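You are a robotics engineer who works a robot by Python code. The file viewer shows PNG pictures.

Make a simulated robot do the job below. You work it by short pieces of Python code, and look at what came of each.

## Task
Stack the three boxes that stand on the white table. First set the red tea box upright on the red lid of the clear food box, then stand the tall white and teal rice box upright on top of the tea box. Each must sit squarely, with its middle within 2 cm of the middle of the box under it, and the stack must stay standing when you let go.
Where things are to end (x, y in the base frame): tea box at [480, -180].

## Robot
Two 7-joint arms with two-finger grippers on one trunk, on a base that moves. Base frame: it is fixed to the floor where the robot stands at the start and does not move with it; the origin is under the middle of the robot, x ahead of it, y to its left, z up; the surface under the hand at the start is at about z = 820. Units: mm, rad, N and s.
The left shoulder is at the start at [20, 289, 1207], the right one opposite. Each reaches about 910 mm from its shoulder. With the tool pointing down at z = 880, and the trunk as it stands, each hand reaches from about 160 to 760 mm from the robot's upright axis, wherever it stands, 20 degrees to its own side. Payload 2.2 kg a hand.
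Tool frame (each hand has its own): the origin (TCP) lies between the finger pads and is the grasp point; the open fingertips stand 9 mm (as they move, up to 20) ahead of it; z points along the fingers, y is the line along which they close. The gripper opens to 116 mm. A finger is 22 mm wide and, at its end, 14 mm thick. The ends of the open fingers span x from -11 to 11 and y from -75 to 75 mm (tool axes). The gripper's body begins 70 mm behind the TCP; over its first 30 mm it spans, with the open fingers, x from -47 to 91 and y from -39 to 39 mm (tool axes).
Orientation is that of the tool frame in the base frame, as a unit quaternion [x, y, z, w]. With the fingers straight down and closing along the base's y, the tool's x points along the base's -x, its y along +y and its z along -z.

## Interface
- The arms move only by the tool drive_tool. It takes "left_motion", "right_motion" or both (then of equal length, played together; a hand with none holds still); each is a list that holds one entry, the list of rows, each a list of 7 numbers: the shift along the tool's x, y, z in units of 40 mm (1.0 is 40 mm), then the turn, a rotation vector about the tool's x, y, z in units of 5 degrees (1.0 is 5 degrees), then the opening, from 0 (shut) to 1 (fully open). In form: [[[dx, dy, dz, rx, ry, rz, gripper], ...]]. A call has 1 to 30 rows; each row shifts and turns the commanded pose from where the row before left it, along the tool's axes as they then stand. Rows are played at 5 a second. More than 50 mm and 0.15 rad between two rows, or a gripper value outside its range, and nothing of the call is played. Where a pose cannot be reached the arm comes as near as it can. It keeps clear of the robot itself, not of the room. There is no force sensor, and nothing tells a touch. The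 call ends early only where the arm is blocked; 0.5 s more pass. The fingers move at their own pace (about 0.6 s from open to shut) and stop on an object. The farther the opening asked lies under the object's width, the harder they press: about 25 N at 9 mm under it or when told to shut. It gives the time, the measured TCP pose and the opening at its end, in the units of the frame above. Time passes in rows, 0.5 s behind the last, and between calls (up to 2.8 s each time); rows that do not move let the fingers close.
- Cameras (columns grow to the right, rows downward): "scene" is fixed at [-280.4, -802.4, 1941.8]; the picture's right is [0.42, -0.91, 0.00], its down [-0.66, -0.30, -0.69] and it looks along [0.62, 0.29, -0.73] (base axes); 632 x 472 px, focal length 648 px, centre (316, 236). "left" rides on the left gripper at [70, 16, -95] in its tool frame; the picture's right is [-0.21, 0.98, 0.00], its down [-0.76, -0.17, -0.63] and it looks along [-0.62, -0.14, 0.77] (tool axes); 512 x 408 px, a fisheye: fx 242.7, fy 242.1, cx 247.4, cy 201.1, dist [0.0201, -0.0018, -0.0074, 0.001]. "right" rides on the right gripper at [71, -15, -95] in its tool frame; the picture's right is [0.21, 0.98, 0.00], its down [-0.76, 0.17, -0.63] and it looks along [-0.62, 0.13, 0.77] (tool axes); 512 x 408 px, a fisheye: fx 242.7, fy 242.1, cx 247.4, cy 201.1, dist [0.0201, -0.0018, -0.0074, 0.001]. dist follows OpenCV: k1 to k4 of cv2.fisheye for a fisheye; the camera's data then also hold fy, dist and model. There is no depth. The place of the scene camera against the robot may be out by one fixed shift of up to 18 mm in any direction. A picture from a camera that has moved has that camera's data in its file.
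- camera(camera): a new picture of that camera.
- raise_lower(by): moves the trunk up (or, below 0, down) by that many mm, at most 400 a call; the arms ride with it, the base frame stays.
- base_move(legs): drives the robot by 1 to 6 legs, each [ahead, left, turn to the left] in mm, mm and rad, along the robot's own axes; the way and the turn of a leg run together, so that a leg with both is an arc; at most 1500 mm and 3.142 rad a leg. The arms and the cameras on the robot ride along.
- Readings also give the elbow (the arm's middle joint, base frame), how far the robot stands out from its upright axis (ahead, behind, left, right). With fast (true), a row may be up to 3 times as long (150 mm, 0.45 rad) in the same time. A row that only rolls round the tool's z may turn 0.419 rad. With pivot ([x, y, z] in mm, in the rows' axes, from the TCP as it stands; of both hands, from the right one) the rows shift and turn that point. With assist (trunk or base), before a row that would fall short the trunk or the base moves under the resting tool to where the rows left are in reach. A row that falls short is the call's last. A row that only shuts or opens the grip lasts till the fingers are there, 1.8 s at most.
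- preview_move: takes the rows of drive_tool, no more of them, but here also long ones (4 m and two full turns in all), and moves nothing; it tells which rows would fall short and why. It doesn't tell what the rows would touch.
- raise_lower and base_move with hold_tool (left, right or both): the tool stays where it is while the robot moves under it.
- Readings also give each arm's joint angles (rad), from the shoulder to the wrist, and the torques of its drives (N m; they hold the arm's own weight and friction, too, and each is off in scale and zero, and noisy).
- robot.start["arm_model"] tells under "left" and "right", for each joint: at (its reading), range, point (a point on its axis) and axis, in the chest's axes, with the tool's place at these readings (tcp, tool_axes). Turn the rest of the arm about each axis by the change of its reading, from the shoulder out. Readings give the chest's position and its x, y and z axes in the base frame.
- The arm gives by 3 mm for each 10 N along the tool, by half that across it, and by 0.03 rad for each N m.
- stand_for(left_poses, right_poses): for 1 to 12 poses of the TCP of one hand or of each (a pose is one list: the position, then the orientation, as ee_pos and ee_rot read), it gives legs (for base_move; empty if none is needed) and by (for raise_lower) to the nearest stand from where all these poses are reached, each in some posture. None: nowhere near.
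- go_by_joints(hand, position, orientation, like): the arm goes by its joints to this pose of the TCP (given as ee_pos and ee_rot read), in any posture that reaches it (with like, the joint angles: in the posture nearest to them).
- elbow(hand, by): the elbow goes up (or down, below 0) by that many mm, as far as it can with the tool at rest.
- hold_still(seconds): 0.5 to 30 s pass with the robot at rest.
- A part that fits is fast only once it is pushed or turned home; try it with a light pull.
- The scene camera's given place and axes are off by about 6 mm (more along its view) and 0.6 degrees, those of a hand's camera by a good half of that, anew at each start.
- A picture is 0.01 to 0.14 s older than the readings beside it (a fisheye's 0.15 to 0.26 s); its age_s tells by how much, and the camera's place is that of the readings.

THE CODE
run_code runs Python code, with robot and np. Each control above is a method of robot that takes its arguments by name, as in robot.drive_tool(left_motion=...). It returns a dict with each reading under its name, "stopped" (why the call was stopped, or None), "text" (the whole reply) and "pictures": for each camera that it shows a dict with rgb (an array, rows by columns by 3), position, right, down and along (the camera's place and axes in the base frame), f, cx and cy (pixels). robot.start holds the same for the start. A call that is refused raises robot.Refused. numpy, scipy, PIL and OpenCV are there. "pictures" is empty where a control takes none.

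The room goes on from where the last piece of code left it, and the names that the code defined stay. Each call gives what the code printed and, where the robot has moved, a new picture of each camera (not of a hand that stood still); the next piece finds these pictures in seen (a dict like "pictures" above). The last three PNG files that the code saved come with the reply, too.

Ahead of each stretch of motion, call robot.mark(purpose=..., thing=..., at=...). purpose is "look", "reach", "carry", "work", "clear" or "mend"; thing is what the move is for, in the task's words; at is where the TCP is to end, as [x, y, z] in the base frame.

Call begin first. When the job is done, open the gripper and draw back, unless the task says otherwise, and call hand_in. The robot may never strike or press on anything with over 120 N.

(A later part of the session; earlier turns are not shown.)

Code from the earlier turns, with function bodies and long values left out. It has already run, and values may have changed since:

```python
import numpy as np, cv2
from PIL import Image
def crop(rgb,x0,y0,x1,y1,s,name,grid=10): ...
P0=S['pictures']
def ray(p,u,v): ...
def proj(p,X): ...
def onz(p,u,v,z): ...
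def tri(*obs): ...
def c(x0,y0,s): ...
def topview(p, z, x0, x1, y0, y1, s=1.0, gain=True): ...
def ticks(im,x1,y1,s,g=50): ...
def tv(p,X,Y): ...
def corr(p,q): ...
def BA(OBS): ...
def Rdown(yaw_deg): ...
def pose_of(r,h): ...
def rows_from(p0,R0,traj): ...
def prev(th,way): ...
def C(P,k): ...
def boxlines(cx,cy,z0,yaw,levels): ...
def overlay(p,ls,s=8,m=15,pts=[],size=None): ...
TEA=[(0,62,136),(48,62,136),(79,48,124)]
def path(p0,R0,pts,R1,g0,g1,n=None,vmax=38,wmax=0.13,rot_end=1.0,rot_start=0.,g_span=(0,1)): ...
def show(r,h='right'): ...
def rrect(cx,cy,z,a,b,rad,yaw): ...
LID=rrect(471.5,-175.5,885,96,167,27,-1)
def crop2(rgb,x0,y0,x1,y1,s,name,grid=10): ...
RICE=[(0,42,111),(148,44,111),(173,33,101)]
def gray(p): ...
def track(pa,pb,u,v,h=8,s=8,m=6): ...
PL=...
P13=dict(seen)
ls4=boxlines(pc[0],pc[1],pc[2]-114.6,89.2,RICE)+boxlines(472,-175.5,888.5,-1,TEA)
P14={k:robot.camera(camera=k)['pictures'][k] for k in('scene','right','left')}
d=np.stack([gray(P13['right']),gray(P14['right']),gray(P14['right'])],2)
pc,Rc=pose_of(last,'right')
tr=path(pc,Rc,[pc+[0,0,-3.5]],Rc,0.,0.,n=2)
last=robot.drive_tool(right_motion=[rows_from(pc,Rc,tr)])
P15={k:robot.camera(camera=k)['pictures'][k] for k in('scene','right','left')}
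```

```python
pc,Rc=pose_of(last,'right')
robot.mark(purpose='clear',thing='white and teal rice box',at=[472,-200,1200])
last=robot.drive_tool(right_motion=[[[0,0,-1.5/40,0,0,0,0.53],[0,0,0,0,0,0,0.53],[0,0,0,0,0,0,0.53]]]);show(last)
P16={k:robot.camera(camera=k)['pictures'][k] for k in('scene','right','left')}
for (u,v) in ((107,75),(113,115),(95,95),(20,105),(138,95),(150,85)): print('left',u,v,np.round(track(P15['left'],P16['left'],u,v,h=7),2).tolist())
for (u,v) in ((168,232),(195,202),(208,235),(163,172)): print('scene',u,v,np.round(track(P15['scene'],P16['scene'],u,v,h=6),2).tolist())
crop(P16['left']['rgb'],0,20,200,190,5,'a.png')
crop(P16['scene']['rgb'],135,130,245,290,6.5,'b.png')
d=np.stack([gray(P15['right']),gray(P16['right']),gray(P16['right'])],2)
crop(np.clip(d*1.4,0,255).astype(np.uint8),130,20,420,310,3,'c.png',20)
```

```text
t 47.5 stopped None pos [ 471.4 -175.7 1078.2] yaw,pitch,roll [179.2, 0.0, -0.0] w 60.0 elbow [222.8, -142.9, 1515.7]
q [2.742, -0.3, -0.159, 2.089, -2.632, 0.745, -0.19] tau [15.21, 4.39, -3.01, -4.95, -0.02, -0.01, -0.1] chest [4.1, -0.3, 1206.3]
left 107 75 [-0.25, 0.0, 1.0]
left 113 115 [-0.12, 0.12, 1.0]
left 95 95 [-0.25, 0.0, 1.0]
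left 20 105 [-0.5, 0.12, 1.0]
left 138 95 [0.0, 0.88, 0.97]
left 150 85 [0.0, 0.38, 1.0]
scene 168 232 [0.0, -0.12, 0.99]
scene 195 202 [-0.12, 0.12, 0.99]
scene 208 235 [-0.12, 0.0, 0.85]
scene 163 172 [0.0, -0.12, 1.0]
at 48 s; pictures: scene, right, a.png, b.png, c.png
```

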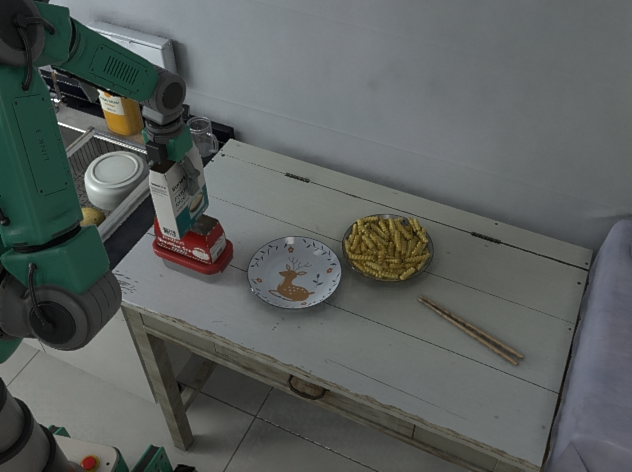

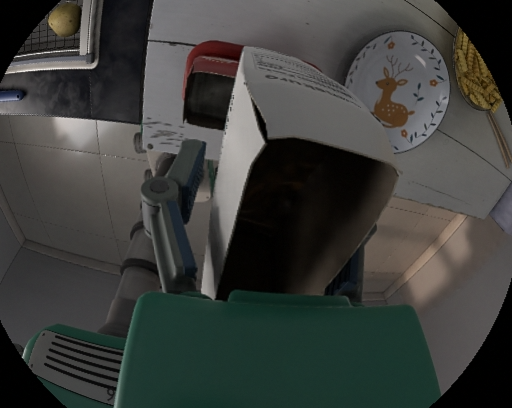

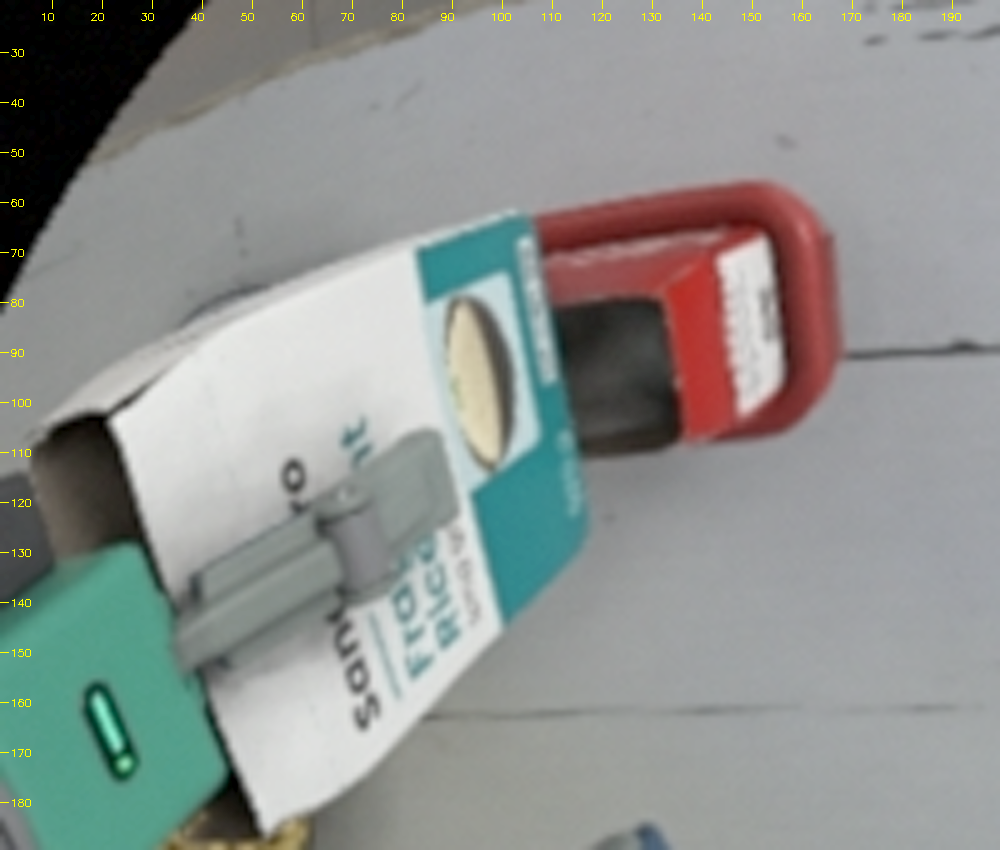

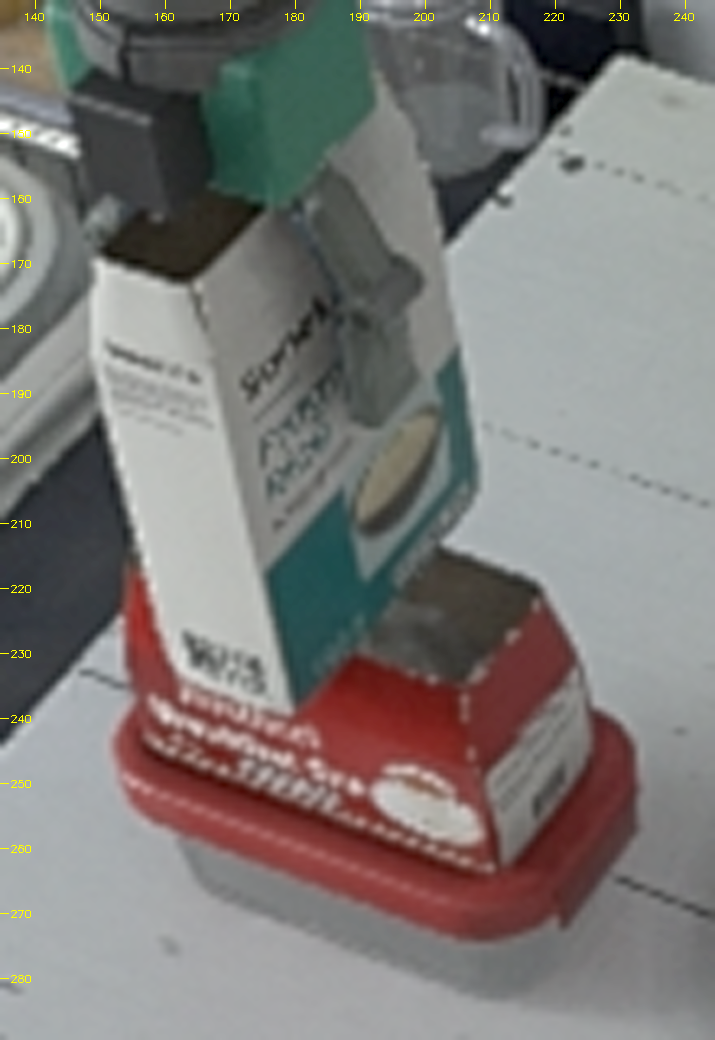

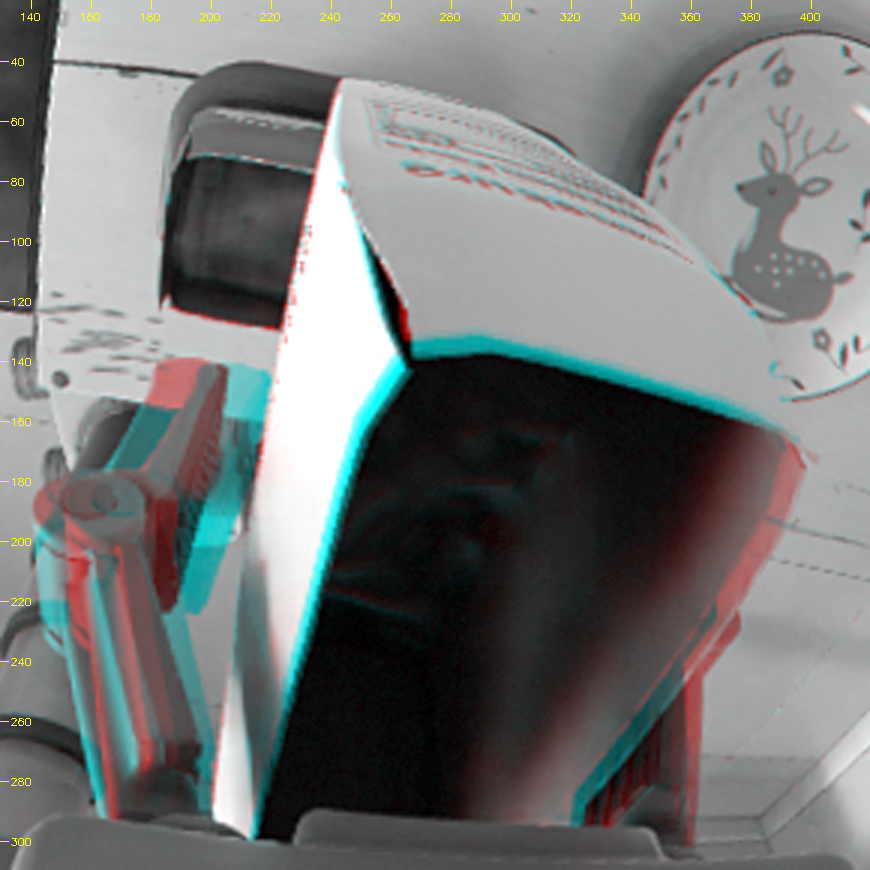

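```python
pc,Rc=pose_of(last,'right')
tr=path(pc,Rc,[pc+[0,0,45],pc+[1,-3,88],pc+[8,-55,118],pc+[22,-150,122]],Rc,0.95,0.95,vmax=30)
rows=rows_from(pc,Rc,tr);print(np.array([a[0] for a in tr]))
pv=robot.preview_move(right_motion=[rows])['text'];print(pv)
if 'every row' in pv:
    robot.mark(purpose='clear',thing='white and teal rice box',at=[float(a) for a in tr[-1][0]])
    last=robot.drive_tool(right_motion=[rows]);show(last)
```

```text
[[ 471.4 -175.8 1082.6]
 [ 471.4 -176.1 1096. ]
 [ 471.4 -175.9 1118.8]
 [ 471.6 -174.8 1147.3]
 [ 472.9 -182.  1171.7]
 [ 475.8 -203.5 1187.5]
 [ 479.5 -231.7 1196.4]
 [ 483.5 -259.7 1200.7]
 [ 487.4 -286.6 1201.8]
 [ 490.7 -308.4 1201.2]
 [ 492.7 -321.4 1200.5]
 [ 493.4 -325.7 1200.2]]
every row is in reach
t 50.4 stopped None pos [ 493.8 -327.1 1200.4] yaw,pitch,roll [178.85, -0.0, 0.11] w 108.5 elbow [212.6, -173.1, 1533.8]
q [2.784, -0.248, -0.634, 1.906, -2.686, 1.117, -0.527] tau [14.55, -0.65, -3.79, -6.57, -0.13, -0.02, 0.05] chest [3.3, -1.4, 1204.4]
at 50 s; pictures: scene, right
```

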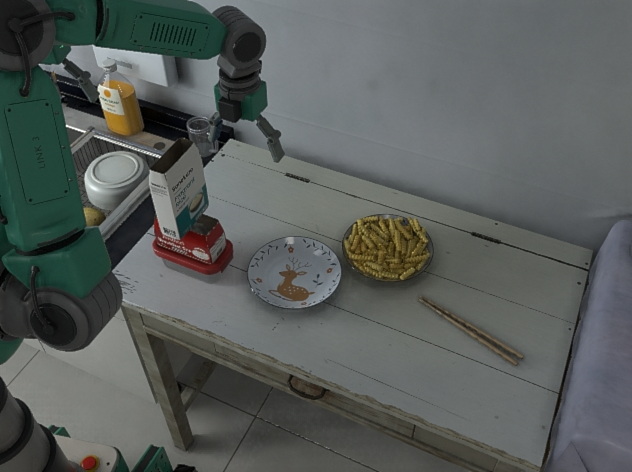

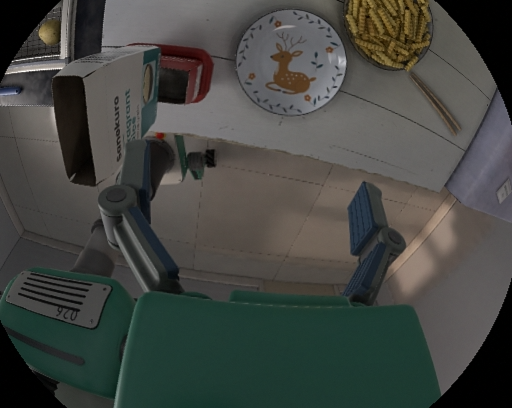

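```python
robot.hold_still(seconds=2)
P17={k:robot.camera(camera=k)['pictures'][k] for k in('scene','right','left')}
for (u,v) in ((107,75),(113,115),(20,105),(138,95)): print('left',u,v,np.round(track(P16['left'],P17['left'],u,v,h=7),2).tolist())
for (u,v) in ((168,232),(195,202),(208,235),(163,172)): print('scene',u,v,np.round(track(P16['scene'],P17['scene'],u,v,h=6),2).tolist())
for n,(u,v) in dict(foodbox=(210,272),plate=(292,285),fries=(390,255),sticks=(510,357),mug=(207,148)).items(): print(n,np.round(track(P0['scene'],P17['scene'],u,v,h=7),2).tolist())
ls5=boxlines(471.5,-175,966.5,89.2,RICE)+boxlines(472,-175,888,-1,TEA)+LID
Image.fromarray(overlay(C(P17,'scene'),ls5,size=900,m=15)).save('a.png')
Image.fromarray(overlay(C(P17,'left'),ls5,size=900,m=10)).save('b.png')
Image.fromarray(overlay(C(P17,'right'),ls5,size=900,m=10)).save('c.png')
```

```text
left 107 75 [0.0, 0.0, 1.0]
left 113 115 [0.0, 0.0, 1.0]
left 20 105 [0.0, 0.0, 1.0]
left 138 95 [0.0, -0.12, 0.99]
scene 168 232 [0.0, 0.0, 1.0]
scene 195 202 [0.0, 0.0, 0.99]
scene 208 235 [0.0, 0.0, 0.99]
scene 163 172 [0.0, 0.0, 1.0]
foodbox [-0.12, 0.0, 0.96]
plate [0.0, 0.0, 1.0]
fries [0.25, 0.0, 0.89]
sticks [0.0, 0.0, 0.98]
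mug [-0.12, 0.0, 0.95]
crop 133 120 5.455
crop 0 46 5.172
crop 37 36 5.0
at 52 s; pictures: scene, a.png, b.png, c.png
```

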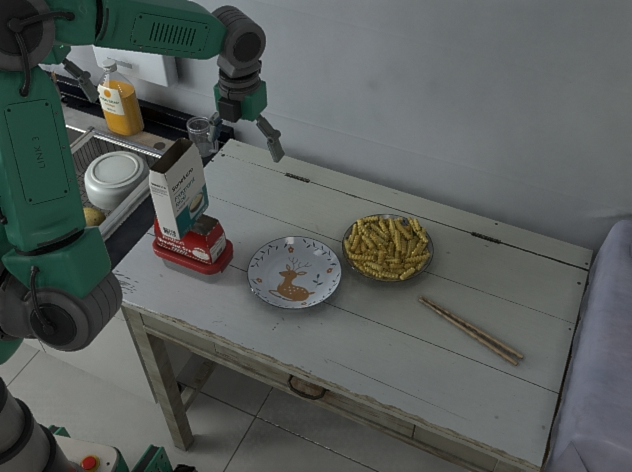

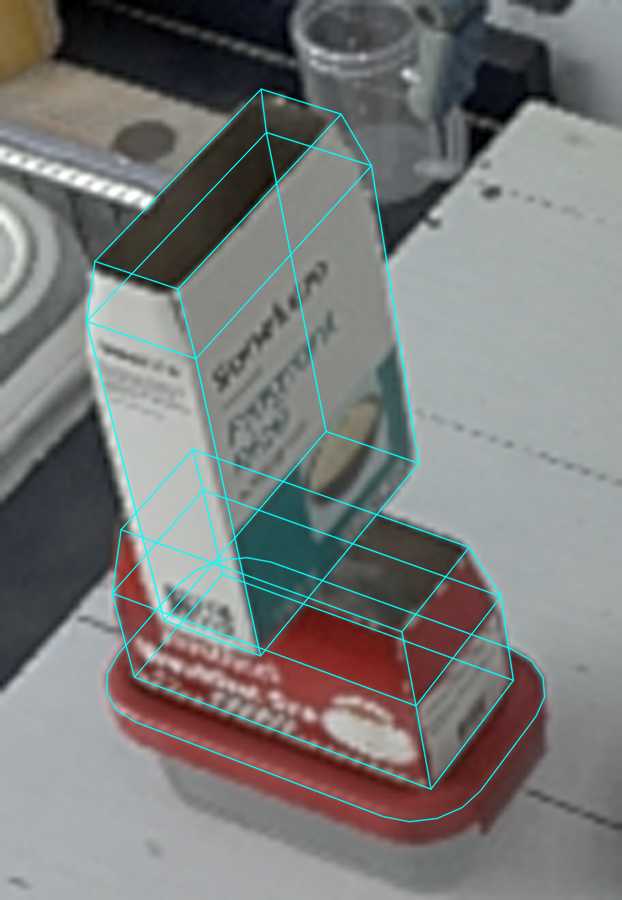

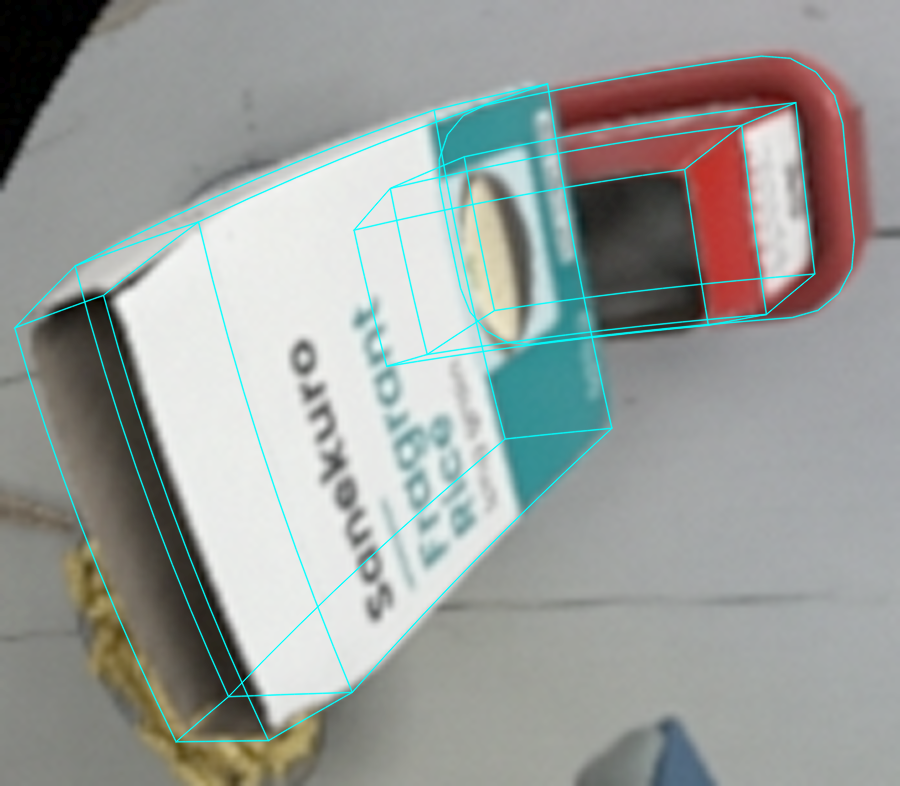

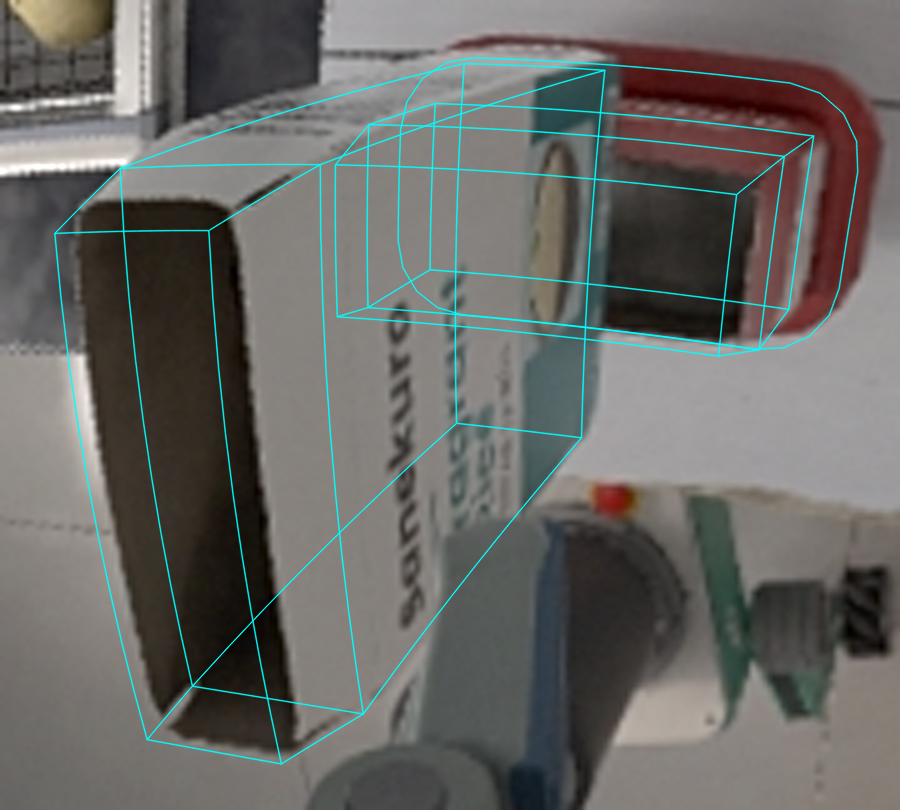

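Request:
hand_in()

```text
Handed in.
```

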